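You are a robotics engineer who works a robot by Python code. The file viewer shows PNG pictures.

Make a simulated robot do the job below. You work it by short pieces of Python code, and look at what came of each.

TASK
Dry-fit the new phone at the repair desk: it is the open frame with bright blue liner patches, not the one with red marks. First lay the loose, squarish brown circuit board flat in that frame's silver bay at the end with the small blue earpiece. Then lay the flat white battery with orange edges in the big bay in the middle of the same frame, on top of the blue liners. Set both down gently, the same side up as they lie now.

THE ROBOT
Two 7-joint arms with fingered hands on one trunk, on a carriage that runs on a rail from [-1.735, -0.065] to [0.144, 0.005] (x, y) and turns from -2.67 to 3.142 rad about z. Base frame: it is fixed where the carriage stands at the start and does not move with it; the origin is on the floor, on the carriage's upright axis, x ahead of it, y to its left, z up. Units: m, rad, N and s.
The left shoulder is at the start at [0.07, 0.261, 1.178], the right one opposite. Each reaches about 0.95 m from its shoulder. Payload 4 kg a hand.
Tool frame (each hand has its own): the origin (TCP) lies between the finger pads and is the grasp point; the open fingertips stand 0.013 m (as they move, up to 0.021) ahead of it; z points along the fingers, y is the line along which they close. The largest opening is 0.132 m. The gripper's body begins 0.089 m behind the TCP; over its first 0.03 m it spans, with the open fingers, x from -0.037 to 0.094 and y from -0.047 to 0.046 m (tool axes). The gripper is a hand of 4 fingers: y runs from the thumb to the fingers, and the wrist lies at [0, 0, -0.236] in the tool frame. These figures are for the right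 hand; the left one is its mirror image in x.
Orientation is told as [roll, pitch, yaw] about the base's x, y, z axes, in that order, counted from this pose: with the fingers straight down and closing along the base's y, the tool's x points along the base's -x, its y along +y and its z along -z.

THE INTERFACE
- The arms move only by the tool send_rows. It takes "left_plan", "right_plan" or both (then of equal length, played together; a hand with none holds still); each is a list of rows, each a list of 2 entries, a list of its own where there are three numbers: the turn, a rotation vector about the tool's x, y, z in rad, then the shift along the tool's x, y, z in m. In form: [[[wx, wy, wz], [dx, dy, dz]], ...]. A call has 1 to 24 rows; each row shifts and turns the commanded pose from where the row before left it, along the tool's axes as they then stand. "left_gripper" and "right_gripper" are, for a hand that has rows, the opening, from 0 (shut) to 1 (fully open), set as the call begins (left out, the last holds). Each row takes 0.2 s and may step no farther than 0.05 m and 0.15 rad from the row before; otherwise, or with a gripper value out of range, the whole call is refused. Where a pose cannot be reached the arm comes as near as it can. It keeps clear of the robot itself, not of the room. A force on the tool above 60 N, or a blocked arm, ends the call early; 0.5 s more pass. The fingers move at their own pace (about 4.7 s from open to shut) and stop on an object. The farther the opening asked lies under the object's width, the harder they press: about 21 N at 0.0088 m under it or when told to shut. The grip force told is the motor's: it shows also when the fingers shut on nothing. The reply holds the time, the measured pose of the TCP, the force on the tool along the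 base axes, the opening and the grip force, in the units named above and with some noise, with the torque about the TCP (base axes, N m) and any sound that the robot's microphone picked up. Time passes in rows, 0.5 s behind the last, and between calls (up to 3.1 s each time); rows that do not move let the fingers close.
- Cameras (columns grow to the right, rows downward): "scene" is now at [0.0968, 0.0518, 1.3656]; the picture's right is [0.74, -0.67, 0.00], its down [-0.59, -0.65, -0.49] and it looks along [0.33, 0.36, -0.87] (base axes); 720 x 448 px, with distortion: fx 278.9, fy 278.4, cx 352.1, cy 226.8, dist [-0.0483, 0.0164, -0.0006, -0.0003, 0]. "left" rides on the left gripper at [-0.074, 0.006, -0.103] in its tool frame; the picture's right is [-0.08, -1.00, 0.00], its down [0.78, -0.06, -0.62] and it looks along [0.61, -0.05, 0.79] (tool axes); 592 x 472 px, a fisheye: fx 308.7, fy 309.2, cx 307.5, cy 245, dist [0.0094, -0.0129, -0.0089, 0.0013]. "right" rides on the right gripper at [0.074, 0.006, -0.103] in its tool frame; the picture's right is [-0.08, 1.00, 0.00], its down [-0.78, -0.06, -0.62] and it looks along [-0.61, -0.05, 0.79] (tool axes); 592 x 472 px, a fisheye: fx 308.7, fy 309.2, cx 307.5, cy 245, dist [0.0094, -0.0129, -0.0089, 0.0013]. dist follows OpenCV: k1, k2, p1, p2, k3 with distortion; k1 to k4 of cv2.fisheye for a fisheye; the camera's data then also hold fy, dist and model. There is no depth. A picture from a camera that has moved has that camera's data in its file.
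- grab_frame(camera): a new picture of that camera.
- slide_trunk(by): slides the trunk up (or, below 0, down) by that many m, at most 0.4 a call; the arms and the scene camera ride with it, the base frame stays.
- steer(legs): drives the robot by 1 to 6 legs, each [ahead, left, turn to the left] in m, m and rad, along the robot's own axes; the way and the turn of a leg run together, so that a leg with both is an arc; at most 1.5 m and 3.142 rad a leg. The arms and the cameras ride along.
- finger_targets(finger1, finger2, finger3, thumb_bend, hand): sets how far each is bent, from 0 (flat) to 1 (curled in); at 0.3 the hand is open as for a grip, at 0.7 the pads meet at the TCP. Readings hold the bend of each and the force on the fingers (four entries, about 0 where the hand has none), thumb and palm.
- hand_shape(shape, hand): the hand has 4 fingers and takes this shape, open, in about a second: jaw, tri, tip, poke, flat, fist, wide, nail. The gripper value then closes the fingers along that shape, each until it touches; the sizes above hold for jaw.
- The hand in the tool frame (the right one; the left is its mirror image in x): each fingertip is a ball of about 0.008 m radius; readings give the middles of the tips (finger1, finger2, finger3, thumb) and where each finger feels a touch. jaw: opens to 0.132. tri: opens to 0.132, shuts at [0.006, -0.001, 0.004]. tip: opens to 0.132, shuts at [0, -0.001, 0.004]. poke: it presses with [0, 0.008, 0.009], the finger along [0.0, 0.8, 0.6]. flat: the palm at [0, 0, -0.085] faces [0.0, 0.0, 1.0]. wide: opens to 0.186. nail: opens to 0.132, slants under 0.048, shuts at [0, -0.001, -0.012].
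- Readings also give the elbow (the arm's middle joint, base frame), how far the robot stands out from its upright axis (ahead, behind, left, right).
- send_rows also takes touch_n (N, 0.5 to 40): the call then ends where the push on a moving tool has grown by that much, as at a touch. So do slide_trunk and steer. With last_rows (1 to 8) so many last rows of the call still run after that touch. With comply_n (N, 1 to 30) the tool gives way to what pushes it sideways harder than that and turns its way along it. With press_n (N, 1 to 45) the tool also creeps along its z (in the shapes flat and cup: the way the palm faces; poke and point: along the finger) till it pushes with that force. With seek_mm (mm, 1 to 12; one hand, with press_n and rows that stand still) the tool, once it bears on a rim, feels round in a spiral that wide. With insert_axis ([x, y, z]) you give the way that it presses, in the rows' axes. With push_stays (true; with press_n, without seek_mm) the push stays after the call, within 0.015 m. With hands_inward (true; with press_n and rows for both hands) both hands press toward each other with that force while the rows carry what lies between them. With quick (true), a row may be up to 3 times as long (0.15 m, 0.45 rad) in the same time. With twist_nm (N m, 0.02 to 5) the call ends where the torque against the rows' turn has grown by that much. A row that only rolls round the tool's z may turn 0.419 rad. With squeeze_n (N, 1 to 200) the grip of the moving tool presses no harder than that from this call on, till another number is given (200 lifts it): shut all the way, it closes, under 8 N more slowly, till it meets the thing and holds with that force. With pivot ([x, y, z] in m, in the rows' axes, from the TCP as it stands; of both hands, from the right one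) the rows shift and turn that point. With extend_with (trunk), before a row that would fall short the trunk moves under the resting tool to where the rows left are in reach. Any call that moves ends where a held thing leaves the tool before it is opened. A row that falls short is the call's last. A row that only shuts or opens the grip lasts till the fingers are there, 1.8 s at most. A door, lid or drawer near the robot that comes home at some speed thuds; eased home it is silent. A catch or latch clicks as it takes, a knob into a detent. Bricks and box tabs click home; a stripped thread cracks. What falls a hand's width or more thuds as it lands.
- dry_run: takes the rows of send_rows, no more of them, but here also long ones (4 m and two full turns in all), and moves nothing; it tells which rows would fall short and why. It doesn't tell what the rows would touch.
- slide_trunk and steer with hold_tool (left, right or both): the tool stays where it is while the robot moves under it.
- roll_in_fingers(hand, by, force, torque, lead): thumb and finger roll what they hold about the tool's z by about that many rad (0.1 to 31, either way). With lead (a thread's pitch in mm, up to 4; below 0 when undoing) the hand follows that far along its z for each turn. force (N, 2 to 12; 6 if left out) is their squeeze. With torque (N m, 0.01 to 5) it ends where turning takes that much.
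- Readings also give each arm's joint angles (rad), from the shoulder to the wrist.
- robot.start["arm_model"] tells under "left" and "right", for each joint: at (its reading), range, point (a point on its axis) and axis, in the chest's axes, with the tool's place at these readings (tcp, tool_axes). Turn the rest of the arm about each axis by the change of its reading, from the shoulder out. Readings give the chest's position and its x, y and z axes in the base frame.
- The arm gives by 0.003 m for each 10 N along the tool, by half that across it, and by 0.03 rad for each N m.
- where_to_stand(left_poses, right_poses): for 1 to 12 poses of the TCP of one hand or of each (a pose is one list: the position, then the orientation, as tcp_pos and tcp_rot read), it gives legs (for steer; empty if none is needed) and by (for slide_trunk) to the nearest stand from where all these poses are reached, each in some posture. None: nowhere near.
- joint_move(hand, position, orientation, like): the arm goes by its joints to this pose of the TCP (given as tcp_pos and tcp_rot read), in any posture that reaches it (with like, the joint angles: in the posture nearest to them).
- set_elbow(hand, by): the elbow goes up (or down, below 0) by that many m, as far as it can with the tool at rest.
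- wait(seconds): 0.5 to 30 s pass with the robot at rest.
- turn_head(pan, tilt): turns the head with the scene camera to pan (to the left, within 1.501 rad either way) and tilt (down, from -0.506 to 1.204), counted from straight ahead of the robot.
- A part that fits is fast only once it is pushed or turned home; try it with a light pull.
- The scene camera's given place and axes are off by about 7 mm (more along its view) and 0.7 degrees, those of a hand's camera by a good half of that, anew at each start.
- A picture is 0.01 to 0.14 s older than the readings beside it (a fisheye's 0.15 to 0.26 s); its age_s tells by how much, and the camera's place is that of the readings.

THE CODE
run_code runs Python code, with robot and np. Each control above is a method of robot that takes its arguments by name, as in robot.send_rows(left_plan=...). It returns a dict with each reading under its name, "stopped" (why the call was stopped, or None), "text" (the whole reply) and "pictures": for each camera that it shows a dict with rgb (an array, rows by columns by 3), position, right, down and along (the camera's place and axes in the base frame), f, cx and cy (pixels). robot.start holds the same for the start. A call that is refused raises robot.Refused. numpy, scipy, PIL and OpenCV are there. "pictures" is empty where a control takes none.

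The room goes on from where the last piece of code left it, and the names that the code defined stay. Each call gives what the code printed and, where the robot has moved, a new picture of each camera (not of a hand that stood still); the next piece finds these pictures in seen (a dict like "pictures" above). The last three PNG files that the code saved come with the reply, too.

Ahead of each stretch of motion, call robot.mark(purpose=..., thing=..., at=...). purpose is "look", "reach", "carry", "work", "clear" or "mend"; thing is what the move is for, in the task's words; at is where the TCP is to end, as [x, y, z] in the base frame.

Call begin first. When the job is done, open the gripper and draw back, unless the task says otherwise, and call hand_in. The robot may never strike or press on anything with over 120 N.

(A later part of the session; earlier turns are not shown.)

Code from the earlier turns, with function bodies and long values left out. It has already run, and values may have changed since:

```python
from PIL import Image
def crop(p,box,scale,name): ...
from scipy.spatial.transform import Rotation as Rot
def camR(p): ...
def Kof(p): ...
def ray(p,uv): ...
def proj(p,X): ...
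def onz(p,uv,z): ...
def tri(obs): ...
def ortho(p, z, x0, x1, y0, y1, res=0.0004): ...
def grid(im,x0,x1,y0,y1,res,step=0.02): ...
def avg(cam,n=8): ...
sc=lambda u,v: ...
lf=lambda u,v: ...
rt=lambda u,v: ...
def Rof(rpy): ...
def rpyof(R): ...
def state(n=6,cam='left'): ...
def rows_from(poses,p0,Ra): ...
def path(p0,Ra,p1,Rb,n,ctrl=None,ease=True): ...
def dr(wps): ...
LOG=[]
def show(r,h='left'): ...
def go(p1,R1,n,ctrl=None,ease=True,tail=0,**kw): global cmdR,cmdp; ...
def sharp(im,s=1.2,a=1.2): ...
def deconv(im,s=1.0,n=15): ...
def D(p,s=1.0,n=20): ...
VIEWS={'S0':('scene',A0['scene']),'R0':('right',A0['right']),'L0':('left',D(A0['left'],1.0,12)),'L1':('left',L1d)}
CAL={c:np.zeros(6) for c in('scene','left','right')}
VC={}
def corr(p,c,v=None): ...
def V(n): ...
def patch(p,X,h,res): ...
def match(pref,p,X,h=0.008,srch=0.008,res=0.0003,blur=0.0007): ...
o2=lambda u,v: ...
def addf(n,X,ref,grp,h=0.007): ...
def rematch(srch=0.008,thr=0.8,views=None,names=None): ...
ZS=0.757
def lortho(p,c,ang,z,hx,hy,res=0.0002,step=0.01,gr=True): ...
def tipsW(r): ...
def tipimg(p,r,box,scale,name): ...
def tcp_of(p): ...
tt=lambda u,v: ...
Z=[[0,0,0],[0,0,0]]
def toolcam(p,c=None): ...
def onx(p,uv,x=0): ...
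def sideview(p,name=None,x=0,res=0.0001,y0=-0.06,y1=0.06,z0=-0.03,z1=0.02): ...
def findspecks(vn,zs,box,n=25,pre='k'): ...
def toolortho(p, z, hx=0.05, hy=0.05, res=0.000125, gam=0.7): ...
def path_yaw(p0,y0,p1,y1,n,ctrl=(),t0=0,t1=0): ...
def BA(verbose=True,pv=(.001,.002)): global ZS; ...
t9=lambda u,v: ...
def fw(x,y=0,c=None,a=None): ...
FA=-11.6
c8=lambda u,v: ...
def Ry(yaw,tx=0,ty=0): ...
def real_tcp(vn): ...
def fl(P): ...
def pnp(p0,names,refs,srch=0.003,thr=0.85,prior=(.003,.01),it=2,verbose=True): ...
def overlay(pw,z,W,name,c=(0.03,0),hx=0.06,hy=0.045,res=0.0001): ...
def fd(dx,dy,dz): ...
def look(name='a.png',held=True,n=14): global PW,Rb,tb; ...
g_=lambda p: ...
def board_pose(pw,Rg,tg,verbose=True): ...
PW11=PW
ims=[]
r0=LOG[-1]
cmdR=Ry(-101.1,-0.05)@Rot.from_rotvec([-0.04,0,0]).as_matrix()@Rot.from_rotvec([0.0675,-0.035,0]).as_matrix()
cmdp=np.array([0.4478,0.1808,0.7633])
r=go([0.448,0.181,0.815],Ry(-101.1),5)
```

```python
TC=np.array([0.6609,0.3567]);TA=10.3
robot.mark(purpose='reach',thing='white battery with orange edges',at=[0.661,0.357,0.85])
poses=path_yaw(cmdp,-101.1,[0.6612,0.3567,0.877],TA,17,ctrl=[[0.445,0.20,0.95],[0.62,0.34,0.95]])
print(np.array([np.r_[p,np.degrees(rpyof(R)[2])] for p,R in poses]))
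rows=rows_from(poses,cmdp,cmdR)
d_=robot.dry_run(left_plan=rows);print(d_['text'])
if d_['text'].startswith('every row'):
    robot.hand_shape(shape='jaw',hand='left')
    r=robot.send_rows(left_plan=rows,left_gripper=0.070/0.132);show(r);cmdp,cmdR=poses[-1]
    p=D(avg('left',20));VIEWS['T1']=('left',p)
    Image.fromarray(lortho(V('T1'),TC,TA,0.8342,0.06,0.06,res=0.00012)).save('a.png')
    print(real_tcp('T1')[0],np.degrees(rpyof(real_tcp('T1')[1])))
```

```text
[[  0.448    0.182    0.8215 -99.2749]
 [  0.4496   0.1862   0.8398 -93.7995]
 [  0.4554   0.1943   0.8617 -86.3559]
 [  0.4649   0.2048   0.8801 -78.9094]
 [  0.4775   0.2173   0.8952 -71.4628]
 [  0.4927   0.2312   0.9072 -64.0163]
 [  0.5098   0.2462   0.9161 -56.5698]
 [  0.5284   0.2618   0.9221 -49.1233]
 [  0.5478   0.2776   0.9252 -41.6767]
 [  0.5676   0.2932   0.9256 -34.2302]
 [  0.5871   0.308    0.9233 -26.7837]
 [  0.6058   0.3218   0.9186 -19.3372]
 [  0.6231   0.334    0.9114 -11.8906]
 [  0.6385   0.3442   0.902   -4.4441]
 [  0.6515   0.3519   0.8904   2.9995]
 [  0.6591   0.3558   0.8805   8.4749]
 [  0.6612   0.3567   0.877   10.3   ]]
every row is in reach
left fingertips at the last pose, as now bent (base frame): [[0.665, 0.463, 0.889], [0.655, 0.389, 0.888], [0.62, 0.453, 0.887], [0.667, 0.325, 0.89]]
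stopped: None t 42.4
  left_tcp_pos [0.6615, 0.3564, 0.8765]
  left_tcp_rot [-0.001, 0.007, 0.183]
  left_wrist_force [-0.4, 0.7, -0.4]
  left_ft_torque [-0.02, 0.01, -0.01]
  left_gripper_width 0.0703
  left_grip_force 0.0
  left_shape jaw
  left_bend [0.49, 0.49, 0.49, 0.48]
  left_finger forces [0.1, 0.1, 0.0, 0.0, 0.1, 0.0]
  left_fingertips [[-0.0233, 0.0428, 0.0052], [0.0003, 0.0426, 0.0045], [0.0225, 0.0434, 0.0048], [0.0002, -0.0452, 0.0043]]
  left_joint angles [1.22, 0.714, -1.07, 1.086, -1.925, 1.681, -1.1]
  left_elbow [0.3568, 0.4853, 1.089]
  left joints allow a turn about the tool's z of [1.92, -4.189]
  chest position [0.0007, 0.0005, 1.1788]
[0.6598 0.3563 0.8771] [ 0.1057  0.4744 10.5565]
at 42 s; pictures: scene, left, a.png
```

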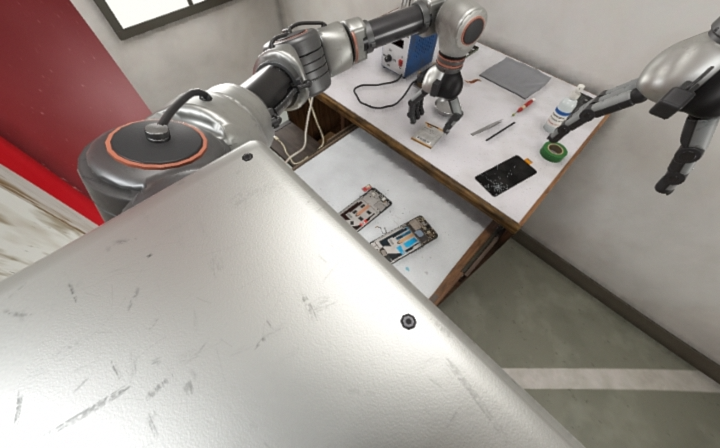

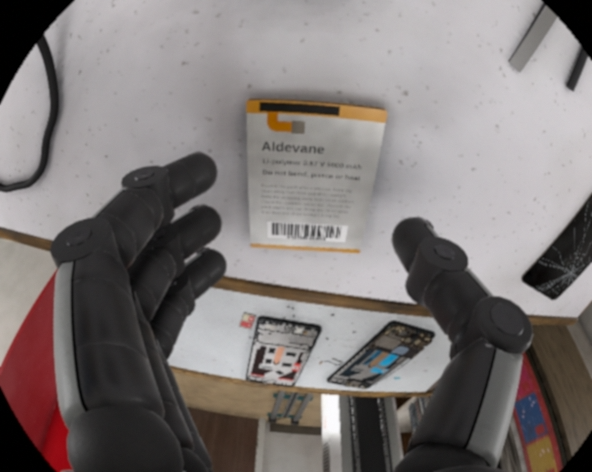

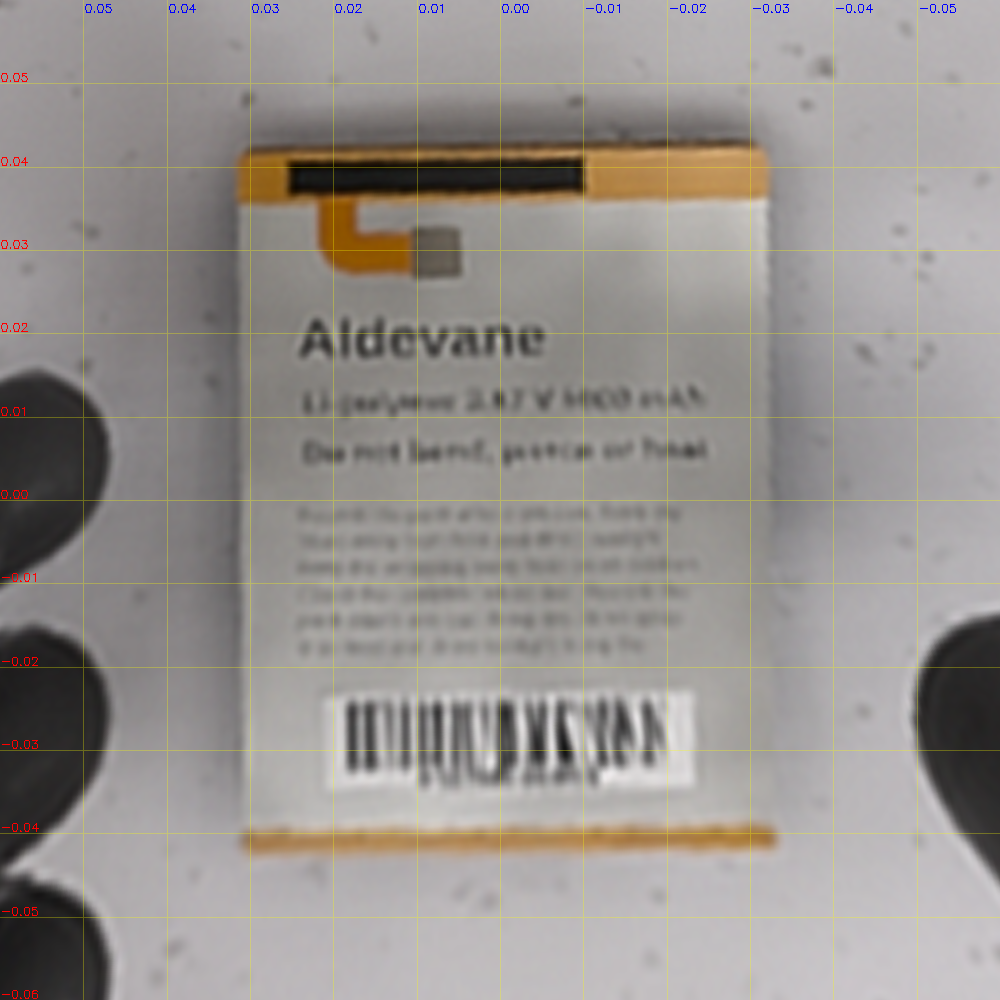

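```python
r=go([0.6624,0.3565,0.8475],Ry(10.4,0.015,-0.005),4)
r=robot.send_rows(left_plan=[Z]*7,press_n=4);show(r)
p=D(avg('left',14));VIEWS['T2']=('left',p)
crop(g_(p),(130,110,480,340),4,'a.png')
```

```text
stopped: None t 43.6
  left_tcp_pos [0.6622, 0.359, 0.8487]
  left_tcp_rot [-0.014, -0.003, 0.185]
  left_wrist_force [-1.1, 0.8, 0.3]
  left_ft_torque [0.0, -0.02, 0.01]
  left_gripper_width 0.0703
  left_grip_force 0.1
  left_shape jaw
  left_bend [0.49, 0.49, 0.49, 0.48]
  left_finger forces [0.0, 0.0, 0.1, 0.0, 0.0, 0.0]
  left_fingertips [[-0.0233, 0.0428, 0.0052], [0.0003, 0.0426, 0.0045], [0.0225, 0.0434, 0.0048], [0.0002, -0.0452, 0.0043]]
  left_joint angles [1.176, 0.717, -1.072, 1.073, -1.929, 1.618, -1.115]
  left_elbow [0.3519, 0.4844, 1.0814]
  left joints allow a turn about the tool's z of [1.92, -4.189]
  chest position [0.0008, 0.0007, 1.1788]
stopped: None t 45.1
  left_tcp_pos [0.6621, 0.3603, 0.8455]
  left_tcp_rot [-0.008, -0.004, 0.181]
  left_wrist_force [0.1, 0.4, 4.1]
  left_mean force [-0.08, 0.11, 2.28]
  left_ft_torque [0.18, 0.11, -0.02]
  left_gripper_width 0.0704
  left_grip_force 0.0
  left_shape jaw
  left_bend [0.49, 0.49, 0.49, 0.48]
  left_finger forces [0.8, 0.5, 2.9, 0.0, 0.1, 0.0]
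  left_fingertips [[-0.0233, 0.0428, 0.0052], [0.0003, 0.0426, 0.0045], [0.0225, 0.0434, 0.0048], [0.0002, -0.0452, 0.0043]]
  left_touch [[-0.021, 0.0451, 0.0137], [0.0021, 0.0449, 0.0136], [0.0244, 0.0449, 0.0141], None]
  left_joint angles [1.173, 0.712, -1.077, 1.068, -1.934, 1.611, -1.117]
  left_elbow [0.3532, 0.4843, 1.0769]
  left joints allow a turn about the tool's z of [1.92, -4.189]
  chest position [0.0004, 0.0003, 1.1788]
  right_mean force [0.18, -0.05, 0.11]
at 45 s; pictures: scene, left, a.png
```

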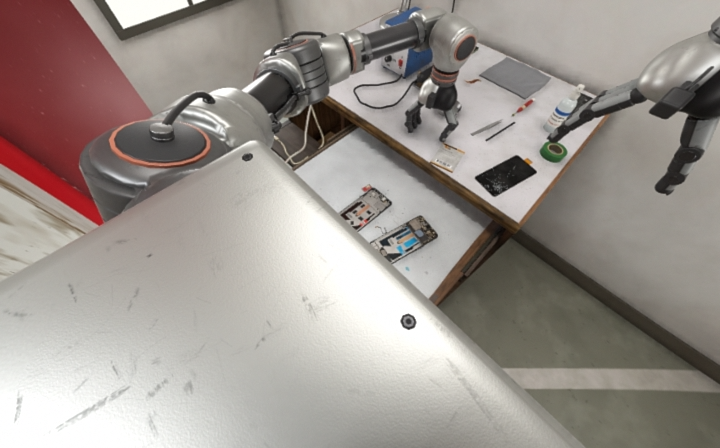

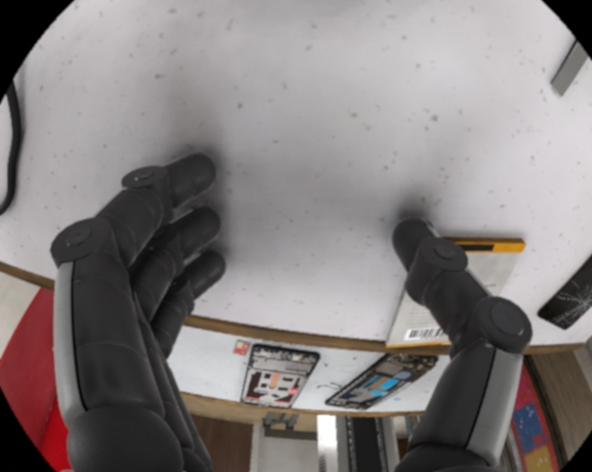

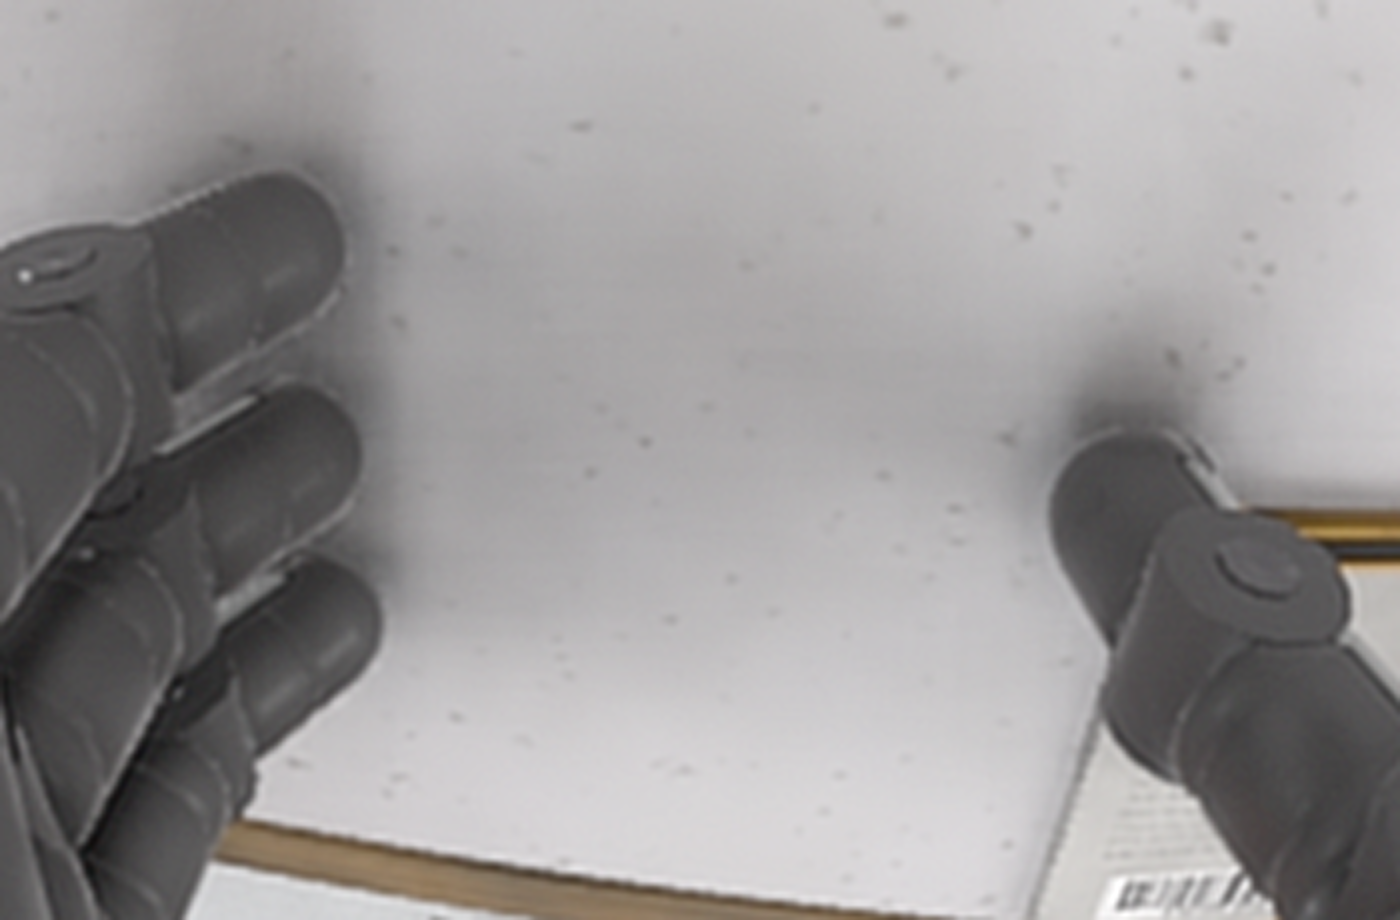

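```python
print(LOG[-2]['text'][-300:]);print(LOG[-1]['text'][-300:]);print(LOG[-2]['pictures'].keys())
S2=corr(avg('scene'),CAL['scene'],VC['S0']);R2_=corr(avg('right'),CAL['right'],VC['R0'])
box=(0.55,0.73,0.19,0.35)
Image.fromarray(np.hstack([grid(ortho(p,0.8345,*box,res=0.0003),*box,0.0003) for p in(S2,R2_,V('T2'))])).save('a.png')
crop(S2,(270,0,620,300),4,'b.png')
crop(R2_,(330,0,592,330),4,'c.png')
```

```text
ol's z of: [1.92, -4.189]
trunk travel left (down, up): [-0.656, 0.284]
robot x, y, heading: [0.0015, 0.0014, -0.005]
stands out: [0.76, 1.949, 0.564, 0.359]
chest position: [0.0008, 0.0007, 1.1788]
chest axes: [[1.0, 0.0, 0.0], [0.0, 1.0, -0.0002], [0.0, 0.0002, 1.0]]
head pan, tilt: [0.836, 1.059]
f: [1.92, -4.189]
trunk travel left (down, up): [-0.656, 0.284]
robot x, y, heading: [0.0015, 0.0014, -0.005]
stands out: [0.761, 1.949, 0.562, 0.359]
chest position: [0.0004, 0.0003, 1.1788]
chest axes: [[1.0, 0.0, 0.0004], [0.0, 1.0, 0.0002], [-0.0004, -0.0002, 1.0]]
head pan, tilt: [0.836, 1.059]
dict_keys([])
at 45 s; pictures: a.png, b.png, c.png
```

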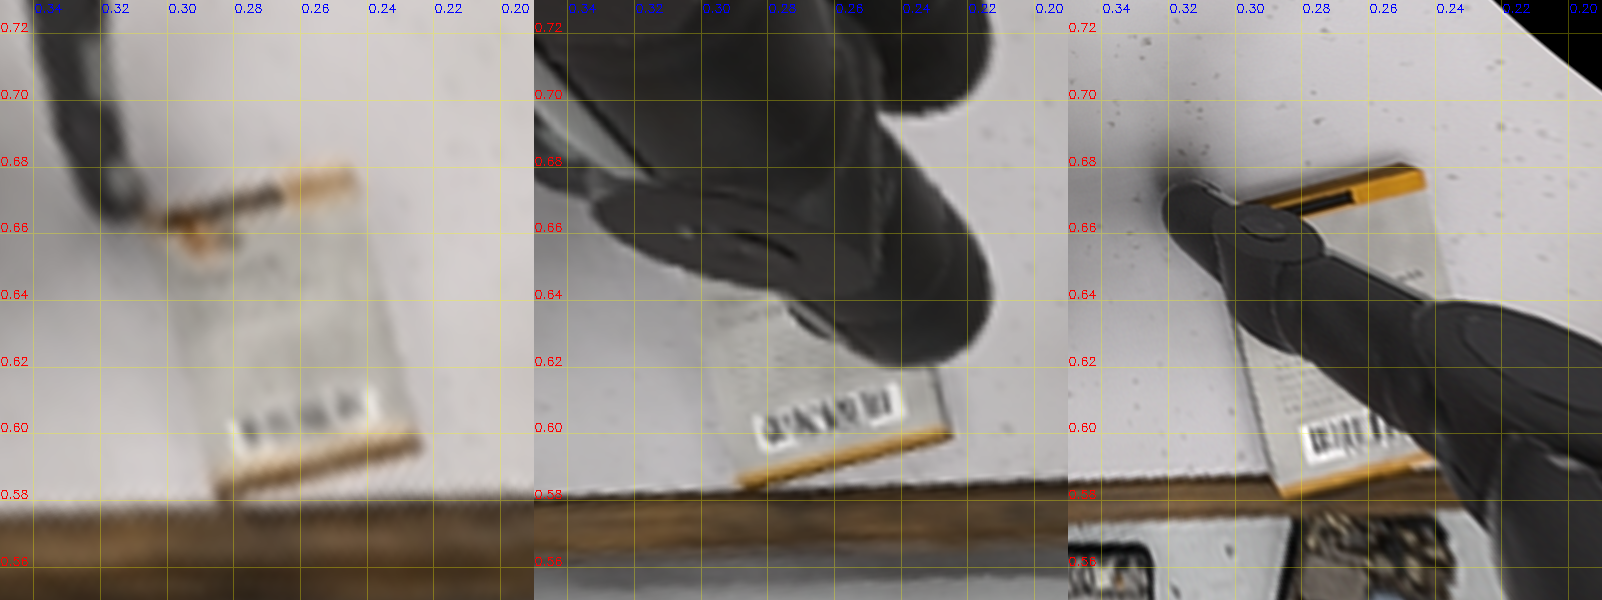

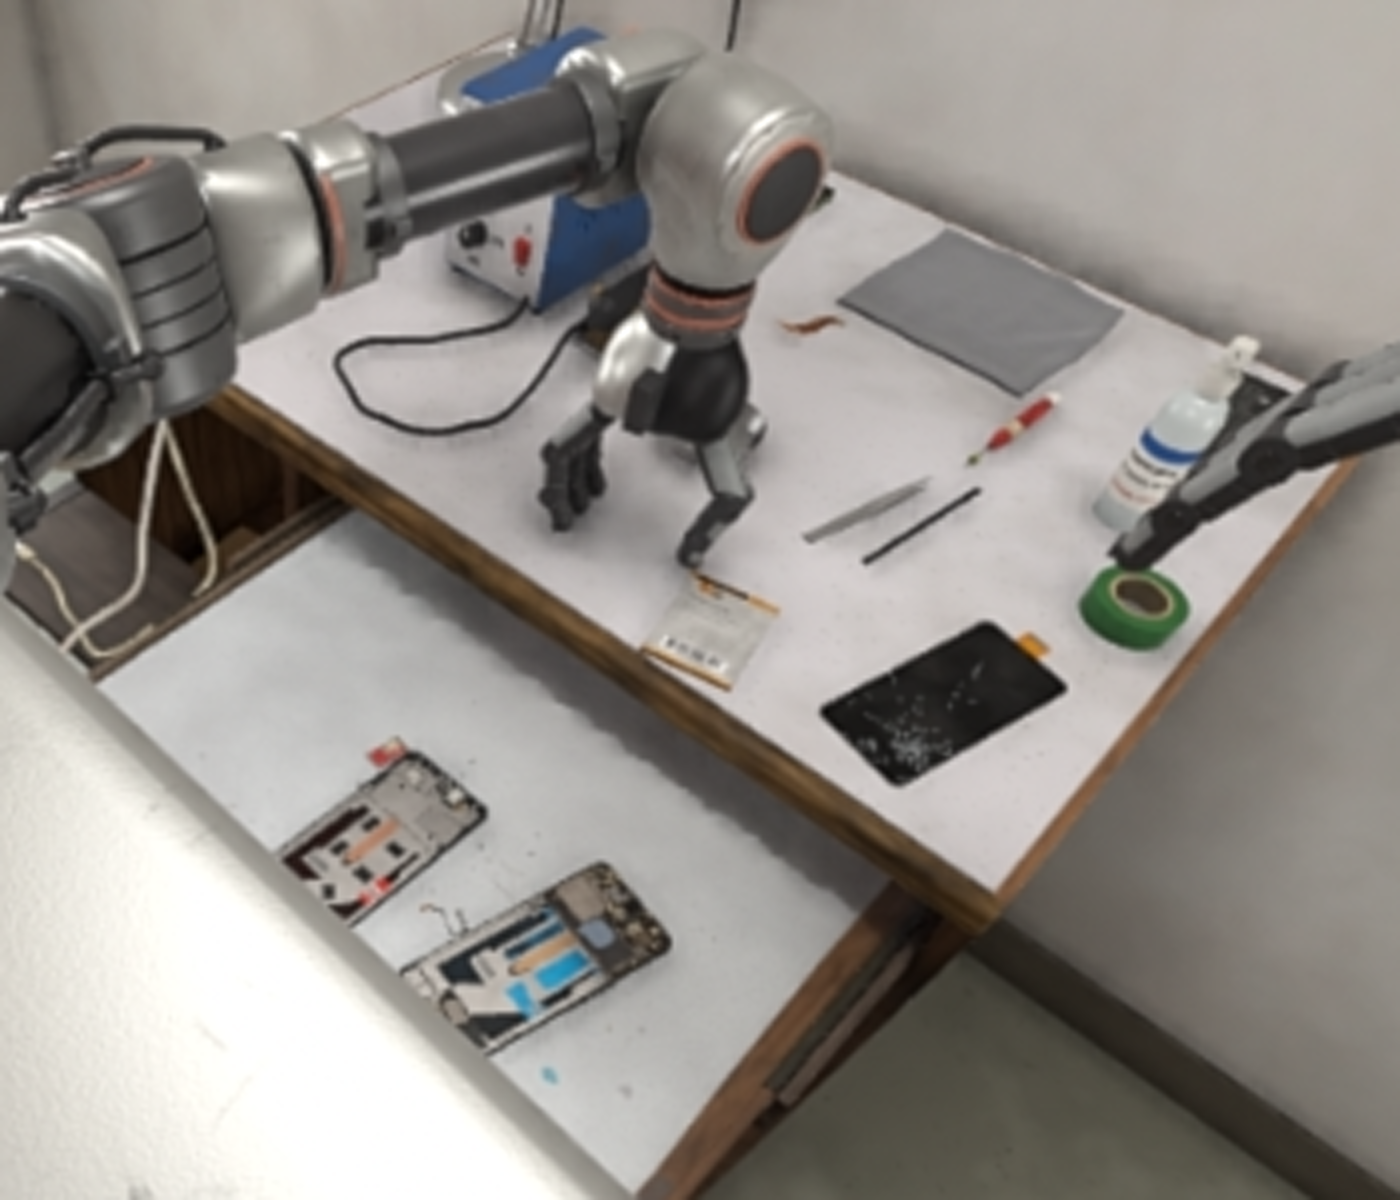

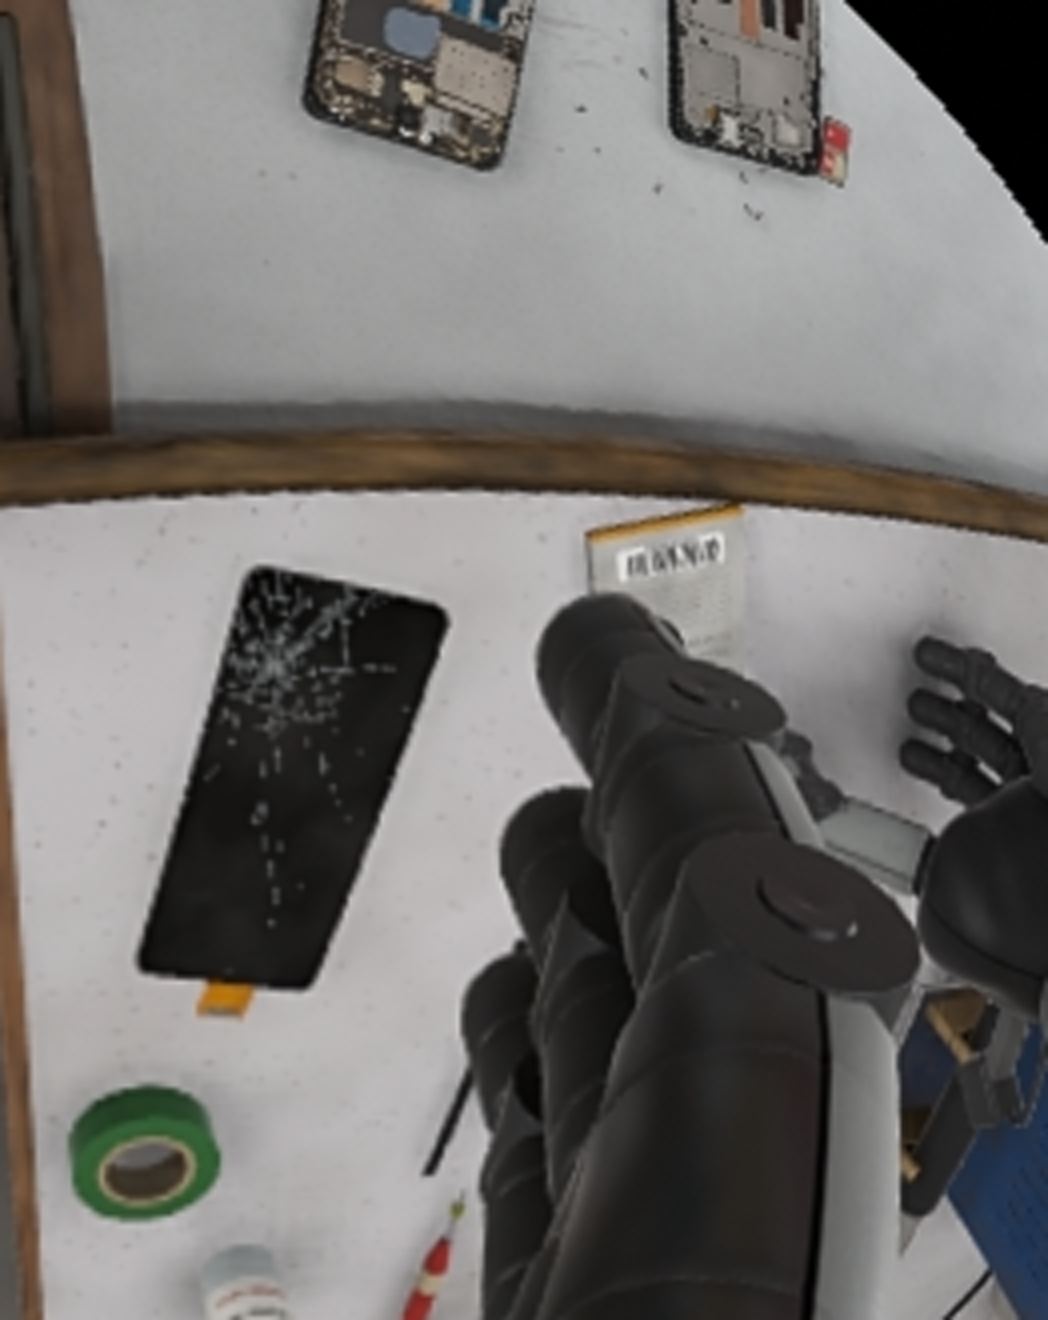

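```python
TC=np.array([0.6308,0.266]);TA=14.0
robot.mark(purpose='mend',thing='white battery with orange edges',at=[0.631,0.266,0.845])
cmdp=np.array([0.6624,0.3575,0.8445])
r=go([0.6315,0.2645,0.858],Ry(TA,0.008,-0.002),10,ctrl=[[0.6624,0.3575,0.885],[0.634,0.272,0.885]],left_gripper=0.074/0.132)
p=D(avg('left',20));VIEWS['T3']=('left',p)
Image.fromarray(lortho(V('T3'),TC,TA,0.8348,0.06,0.06,res=0.00012)).save('a.png')
t_,R_=real_tcp('T3');print(t_,np.degrees(rpyof(R_)))
```

```text
stopped: None t 47.7
  left_tcp_pos [0.6303, 0.2654, 0.8536]
  left_tcp_rot [-0.008, -0.007, 0.247]
  left_wrist_force [-0.3, 0.3, 0.2]
  left_ft_torque [0.02, 0.03, 0.02]
  left_gripper_width 0.0741
  left_grip_force 0.1
  left_shape jaw
  left_bend [0.48, 0.48, 0.48, 0.48]
  left_finger forces [0.0, 0.1, 0.0, 0.0, 0.0, 0.0]
  left_fingertips [[-0.0233, 0.0458, 0.0044], [0.0003, 0.0446, 0.0051], [0.023, 0.0452, 0.0047], [0.0003, -0.0457, 0.0036]]
  left_joint angles [1.162, 0.653, -1.098, 1.285, -1.939, 1.667, -0.791]
  left_elbow [0.364, 0.4657, 1.0674]
  left joints allow a turn about the tool's z of [2.094, -4.014]
  chest position [0.0008, 0.0005, 1.1788]
[0.6298 0.2649 0.8564] [-0.4174 -0.4295 14.1479]
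at 48 s; pictures: scene, left, a.png
```

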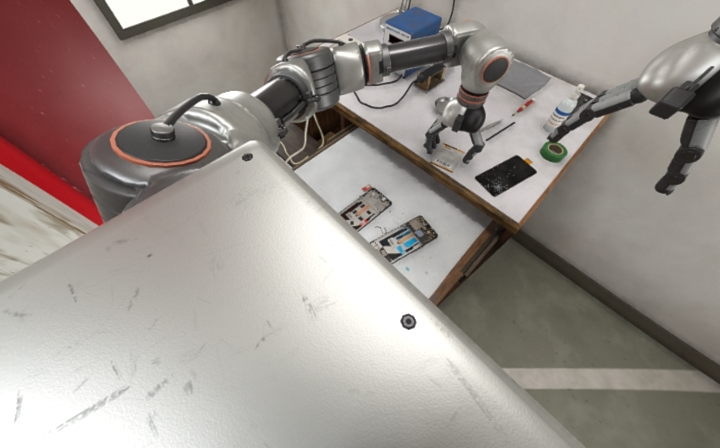

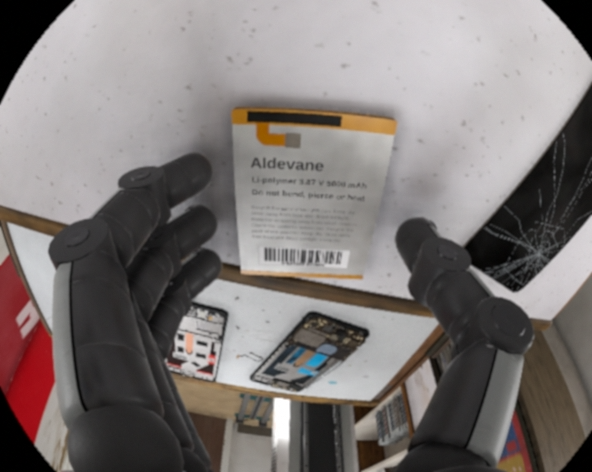

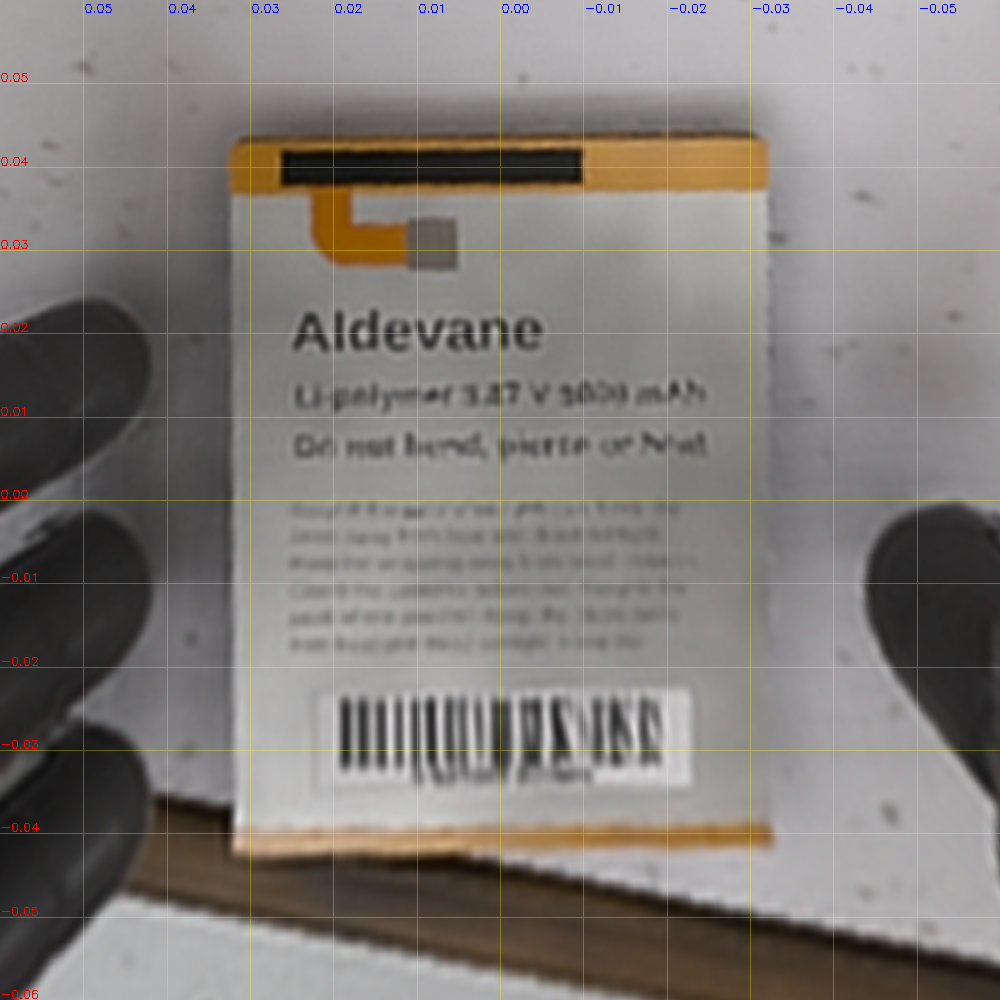

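```python
robot.mark(purpose='reach',thing='white battery with orange edges',at=[0.631,0.266,0.845])
r=go([0.6325,0.2645,0.849],Ry(14.3,0.006,0.004),2)
r=robot.send_rows(left_plan=[Z]*7,press_n=5);show(r)
p=D(avg('left',14));VIEWS['T4']=('left',p)
crop(g_(p),(130,100,480,330),4,'a.png')
```

```text
stopped: None t 48.5
  left_tcp_pos [0.6305, 0.2658, 0.8463]
  left_tcp_rot [-0.007, 0.007, 0.246]
  left_wrist_force [-0.7, 0.7, -1.4]
  left_ft_torque [-0.01, 0.01, 0.04]
  left_gripper_width 0.0741
  left_grip_force 0.1
  left_shape jaw
  left_bend [0.48, 0.48, 0.48, 0.48]
  left_finger forces [0.0, 0.1, 0.0, 0.0, 0.0, 0.1]
  left_fingertips [[-0.0233, 0.0458, 0.0044], [0.0003, 0.0446, 0.0051], [0.023, 0.0452, 0.0047], [0.0003, -0.0457, 0.0036]]
  left_joint angles [1.157, 0.642, -1.101, 1.257, -1.941, 1.66, -0.805]
  left_elbow [0.3638, 0.4619, 1.0647]
  left joints allow a turn about the tool's z of [2.094, -4.014]
  chest position [0.0008, 0.0005, 1.1788]
stopped: None t 50.0
  left_tcp_pos [0.6319, 0.2658, 0.8436]
  left_tcp_rot [0.001, 0.002, 0.247]
  left_wrist_force [-0.2, -0.1, 4.0]
  left_mean force [0.19, -0.1, 3.49]
  left_ft_torque [0.17, -0.01, -0.01]
  left_gripper_width 0.074
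  left_grip_force 0.0
  left_shape jaw
  left_bend [0.48, 0.48, 0.47, 0.48]
  left_finger forces [2.1, 1.1, 1.1, 0.0, 0.1, 0.1]
  left_fingertips [[-0.0233, 0.0458, 0.0044], [0.0003, 0.0446, 0.0051], [0.023, 0.0452, 0.0047], [0.0003, -0.0457, 0.0036]]
  left_touch [[-0.0237, 0.0476, 0.0142], [-0.0011, 0.0472, 0.0137], [0.0222, 0.047, 0.014], None]
  left_joint angles [1.155, 0.641, -1.107, 1.255, -1.946, 1.656, -0.803]
  left_elbow [0.3642, 0.4604, 1.0642]
  left joints allow a turn about the tool's z of [2.094, -4.014]
  chest position [0.0004, 0.0003, 1.1787]
  right_mean force [0.16, 0.01, 0.09]
at 50 s; pictures: scene, left, a.png
```

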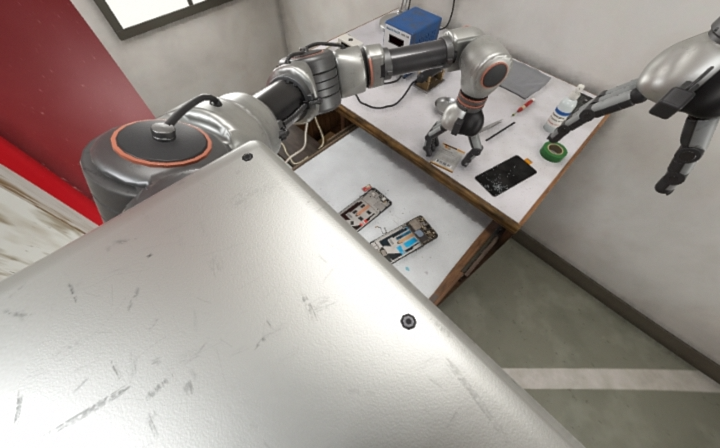

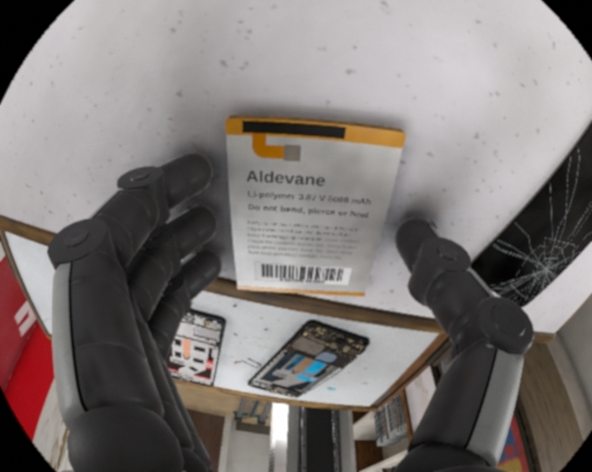

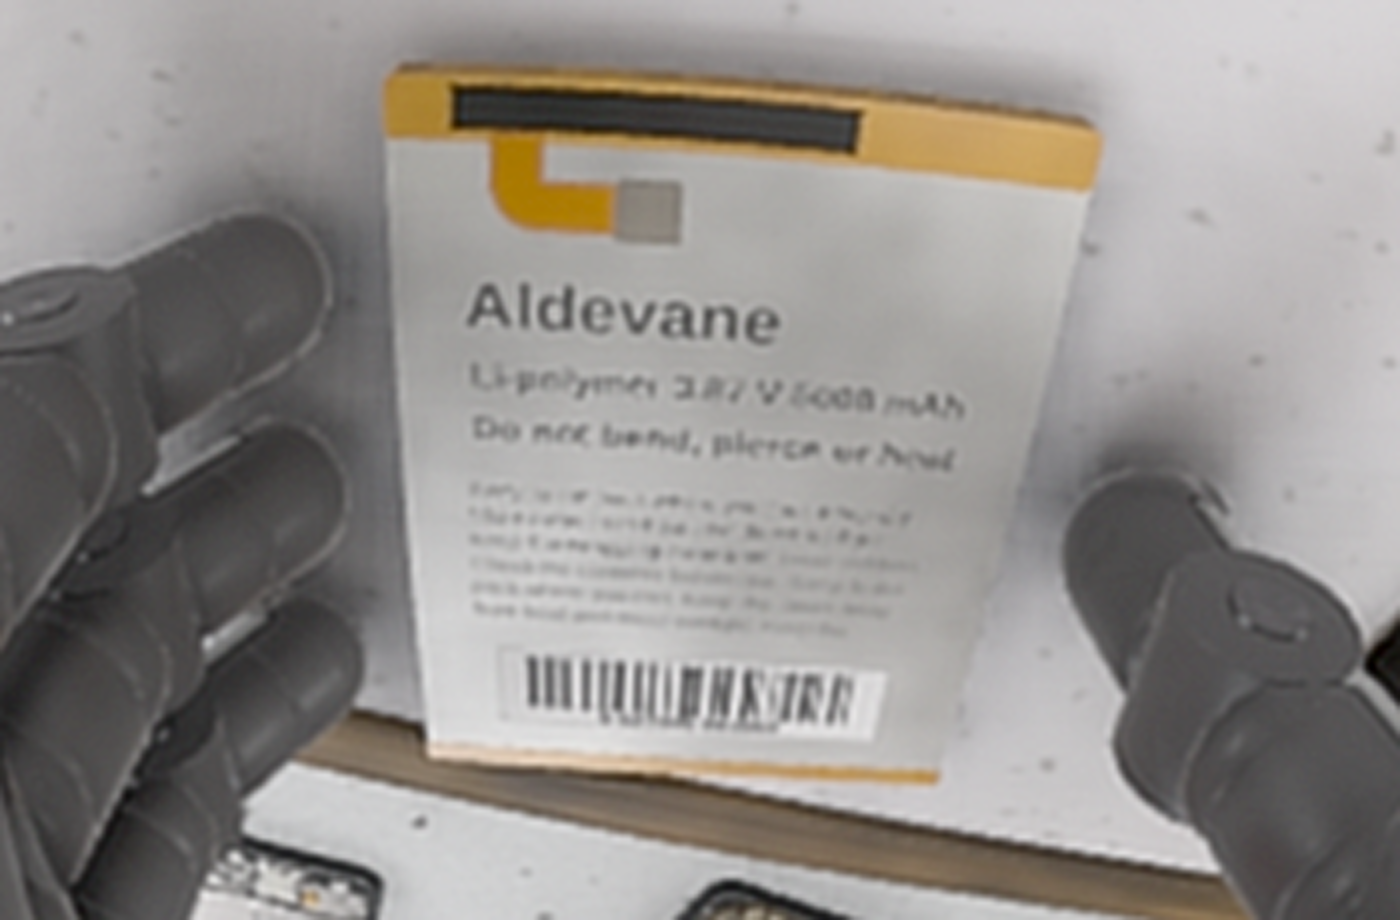

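```python
r=robot.send_rows(left_plan=[[[-0.006,0,0],[0,0,0]]]*2+[Z]*2,pivot=[0,0.047,0.014],press_n=4);show(r)
if r['left_finger forces'][4]>0.4:
    r=robot.send_rows(left_plan=[Z]*4,left_gripper=0.048/0.132,squeeze_n=6,press_n=3);show(r)
p=D(avg('left',14));VIEWS['T5']=('left',p)
crop(g_(p),(130,100,480,330),4,'a.png')
```

```text
stopped: None t 51.0
  left_tcp_pos [0.632, 0.2658, 0.8434]
  left_tcp_rot [0.009, 0.001, 0.25]
  left_wrist_force [1.5, 0.4, 5.7]
  left_mean force [-0.4, -0.2, 4.02]
  left_ft_torque [0.19, 0.05, -0.02]
  left_gripper_width 0.0743
  left_grip_force 0.0
  left_shape jaw
  left_bend [0.48, 0.48, 0.48, 0.48]
  left_finger forces [0.1, 4.4, 0.1, 0.0, 0.4, 0.0]
  left_fingertips [[-0.0233, 0.0458, 0.0044], [0.0003, 0.0446, 0.0051], [0.023, 0.0452, 0.0047], [0.0003, -0.0457, 0.0036]]
  left_touch [None, [-0.0004, 0.0466, 0.0145], None, [0.0013, -0.0518, 0.0137]]
  left_joint angles [1.159, 0.637, -1.112, 1.257, -1.953, 1.66, -0.796]
  left_elbow [0.3665, 0.4589, 1.067]
  left joints allow a turn about the tool's z of [2.094, -4.014]
  chest position [0.0004, 0.0003, 1.1788]
  right_mean force [0.15, 0.13, -0.14]
at 51 s; pictures: scene, a.png
```

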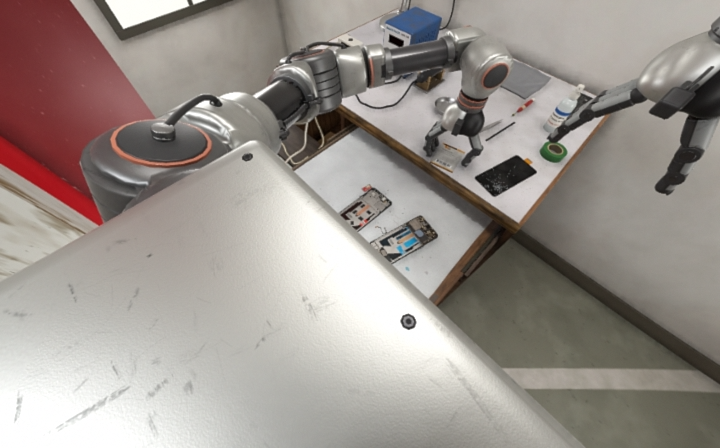

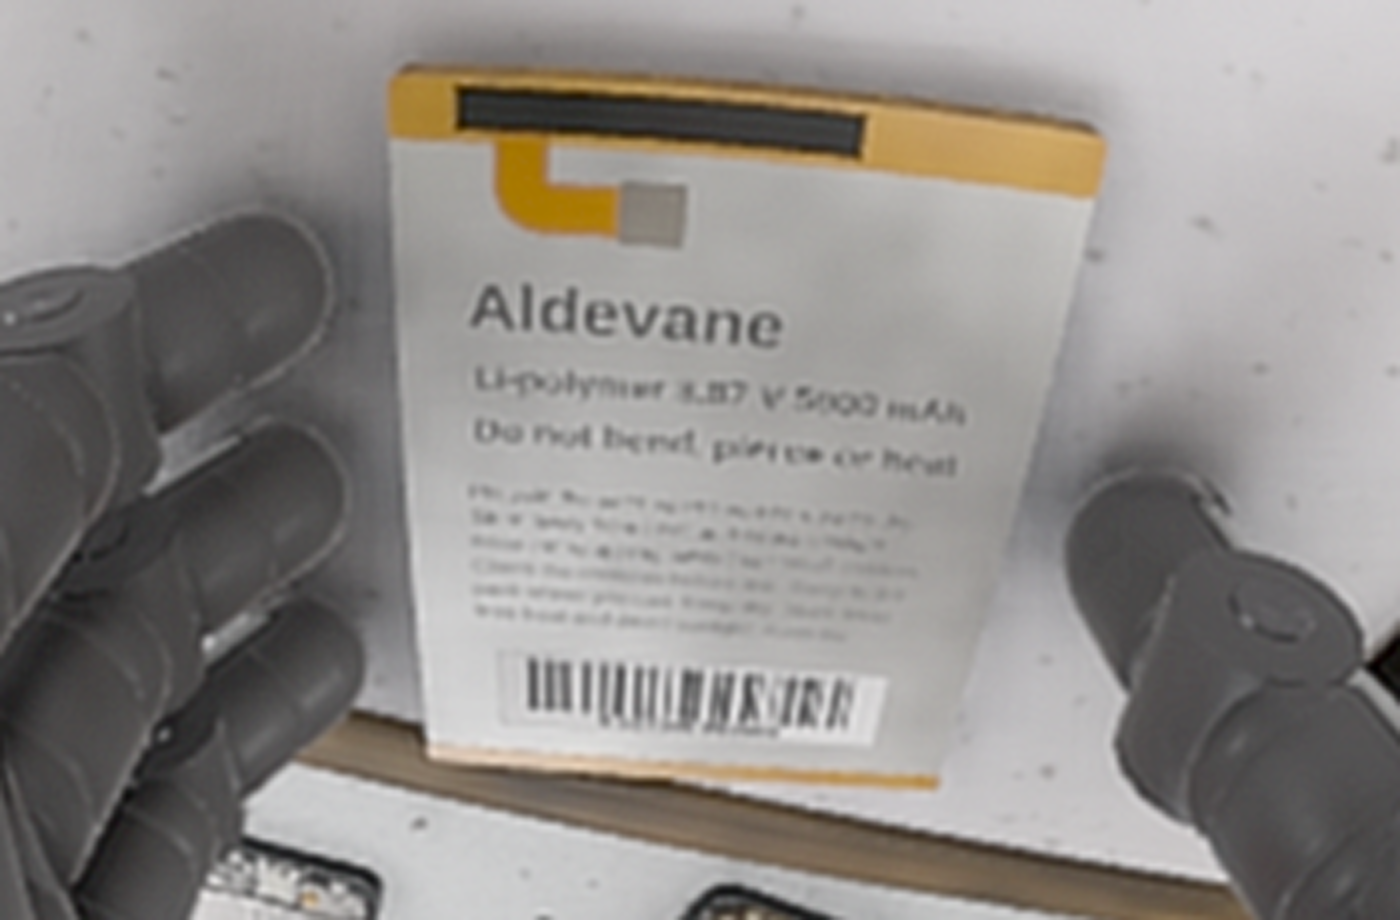

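```python
r=robot.send_rows(left_plan=[Z]*4,left_gripper=0.048/0.132,squeeze_n=6,press_n=4);show(r)
p=D(avg('left',14));VIEWS['T6']=('left',p)
crop(g_(p),(130,100,480,330),4,'a.png')
```

```text
stopped: None t 52.6
  left_tcp_pos [0.6321, 0.265, 0.845]
  left_tcp_rot [0.004, -0.001, 0.25]
  left_wrist_force [0.6, 0.4, 4.3]
  left_mean force [0.1, 0.63, 4.52]
  left_ft_torque [0.03, 0.03, -0.04]
  left_gripper_width 0.0547
  left_grip_force 5.1
  left_shape jaw
  left_bend [0.54, 0.54, 0.54, 0.53]
  left_finger forces [1.5, 0.8, 1.7, 0.1, 3.6, 0.1]
  left_fingertips [[-0.0234, 0.0335, 0.0049], [-0.0006, 0.0349, 0.0052], [0.0232, 0.0343, 0.0052], [-0.0001, -0.0374, 0.0028]]
  left_touch [[-0.0228, 0.0298, 0.009], [0.0001, 0.0297, 0.0101], [0.0235, 0.0303, 0.0099], [0.0002, -0.0335, 0.0103]]
  left_joint angles [1.159, 0.639, -1.11, 1.258, -1.951, 1.66, -0.796]
  left_elbow [0.3652, 0.4645, 1.0639]
  left joints allow a turn about the tool's z of [2.094, -4.014]
  chest position [0.0003, 0.0003, 1.1788]
  right_mean force [0.18, 0.37, 0.06]
at 53 s; pictures: scene, left, a.png
```

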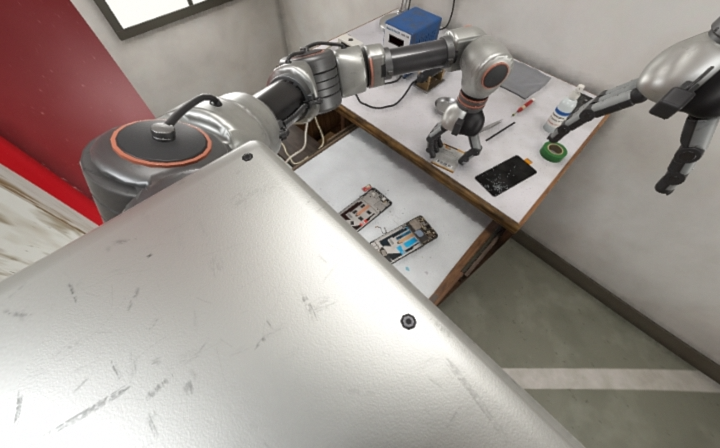

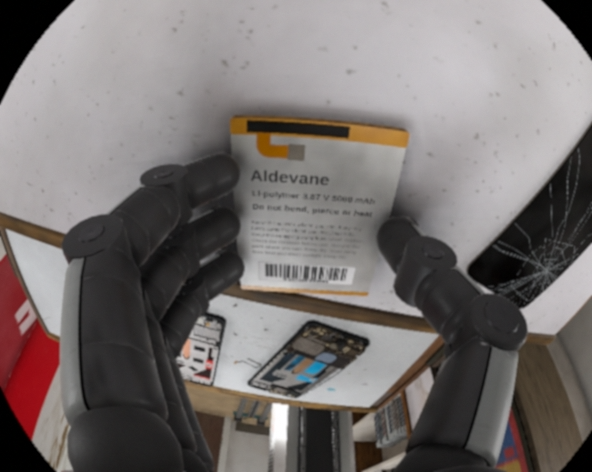

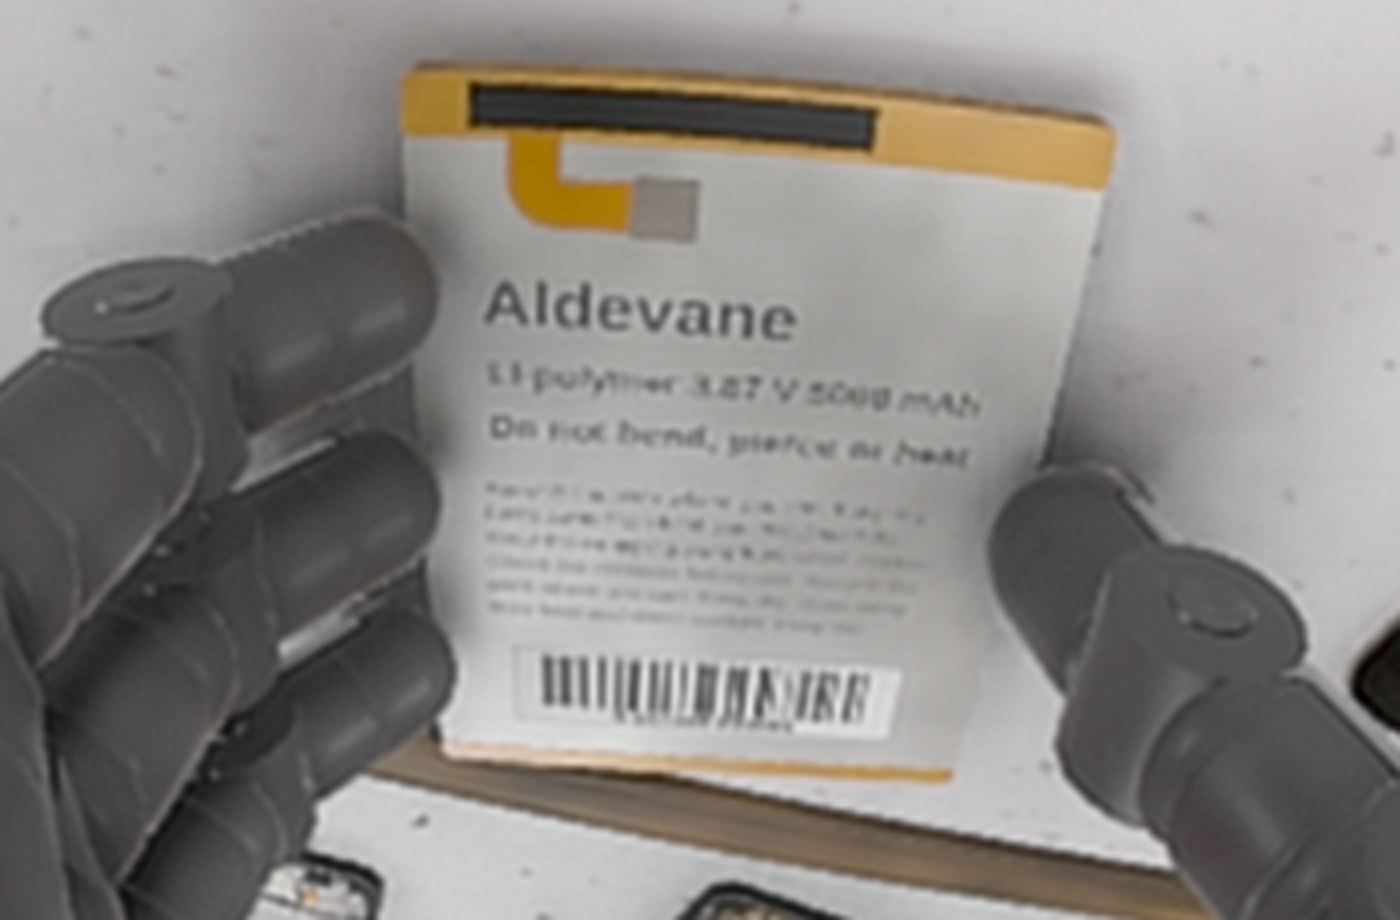

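```python
robot.mark(purpose='carry',thing='white battery with orange edges',at=[0.384,0.197,0.779])
r=robot.send_rows(left_plan=[[[0,0,0],[0,0,-0.0015]]]*3);show(r)
p=D(avg('left',14));VIEWS['T7']=('left',p)
crop(g_(p),(130,100,480,330),4,'a.png')
```

```text
stopped: None t 53.7
  left_tcp_pos [0.6317, 0.2661, 0.8484]
  left_tcp_rot [0.006, -0.002, 0.249]
  left_wrist_force [0.7, -0.1, -1.4]
  left_ft_torque [-0.02, 0.01, -0.02]
  left_gripper_width 0.045
  left_grip_force 1.7
  left_shape jaw
  left_bend [0.57, 0.57, 0.57, 0.57]
  left_finger forces [0.6, 0.0, 0.3, 0.1, 0.9, 0.0]
  left_fingertips [[-0.0232, 0.0308, 0.0051], [0.0003, 0.0298, 0.0052], [0.023, 0.0298, 0.0048], [-0.0006, -0.0307, 0.0026]]
  left_touch [[-0.0224, 0.0285, 0.014], None, [0.0243, 0.0293, 0.0144], [-0.0006, -0.0338, 0.0131]]
  left_joint angles [1.164, 0.641, -1.108, 1.26, -1.948, 1.667, -0.794]
  left_elbow [0.3656, 0.4591, 1.0685]
  left joints allow a turn about the tool's z of [2.094, -4.014]
  chest position [0.0009, 0.0005, 1.1787]
at 54 s; pictures: scene, left, a.png
```

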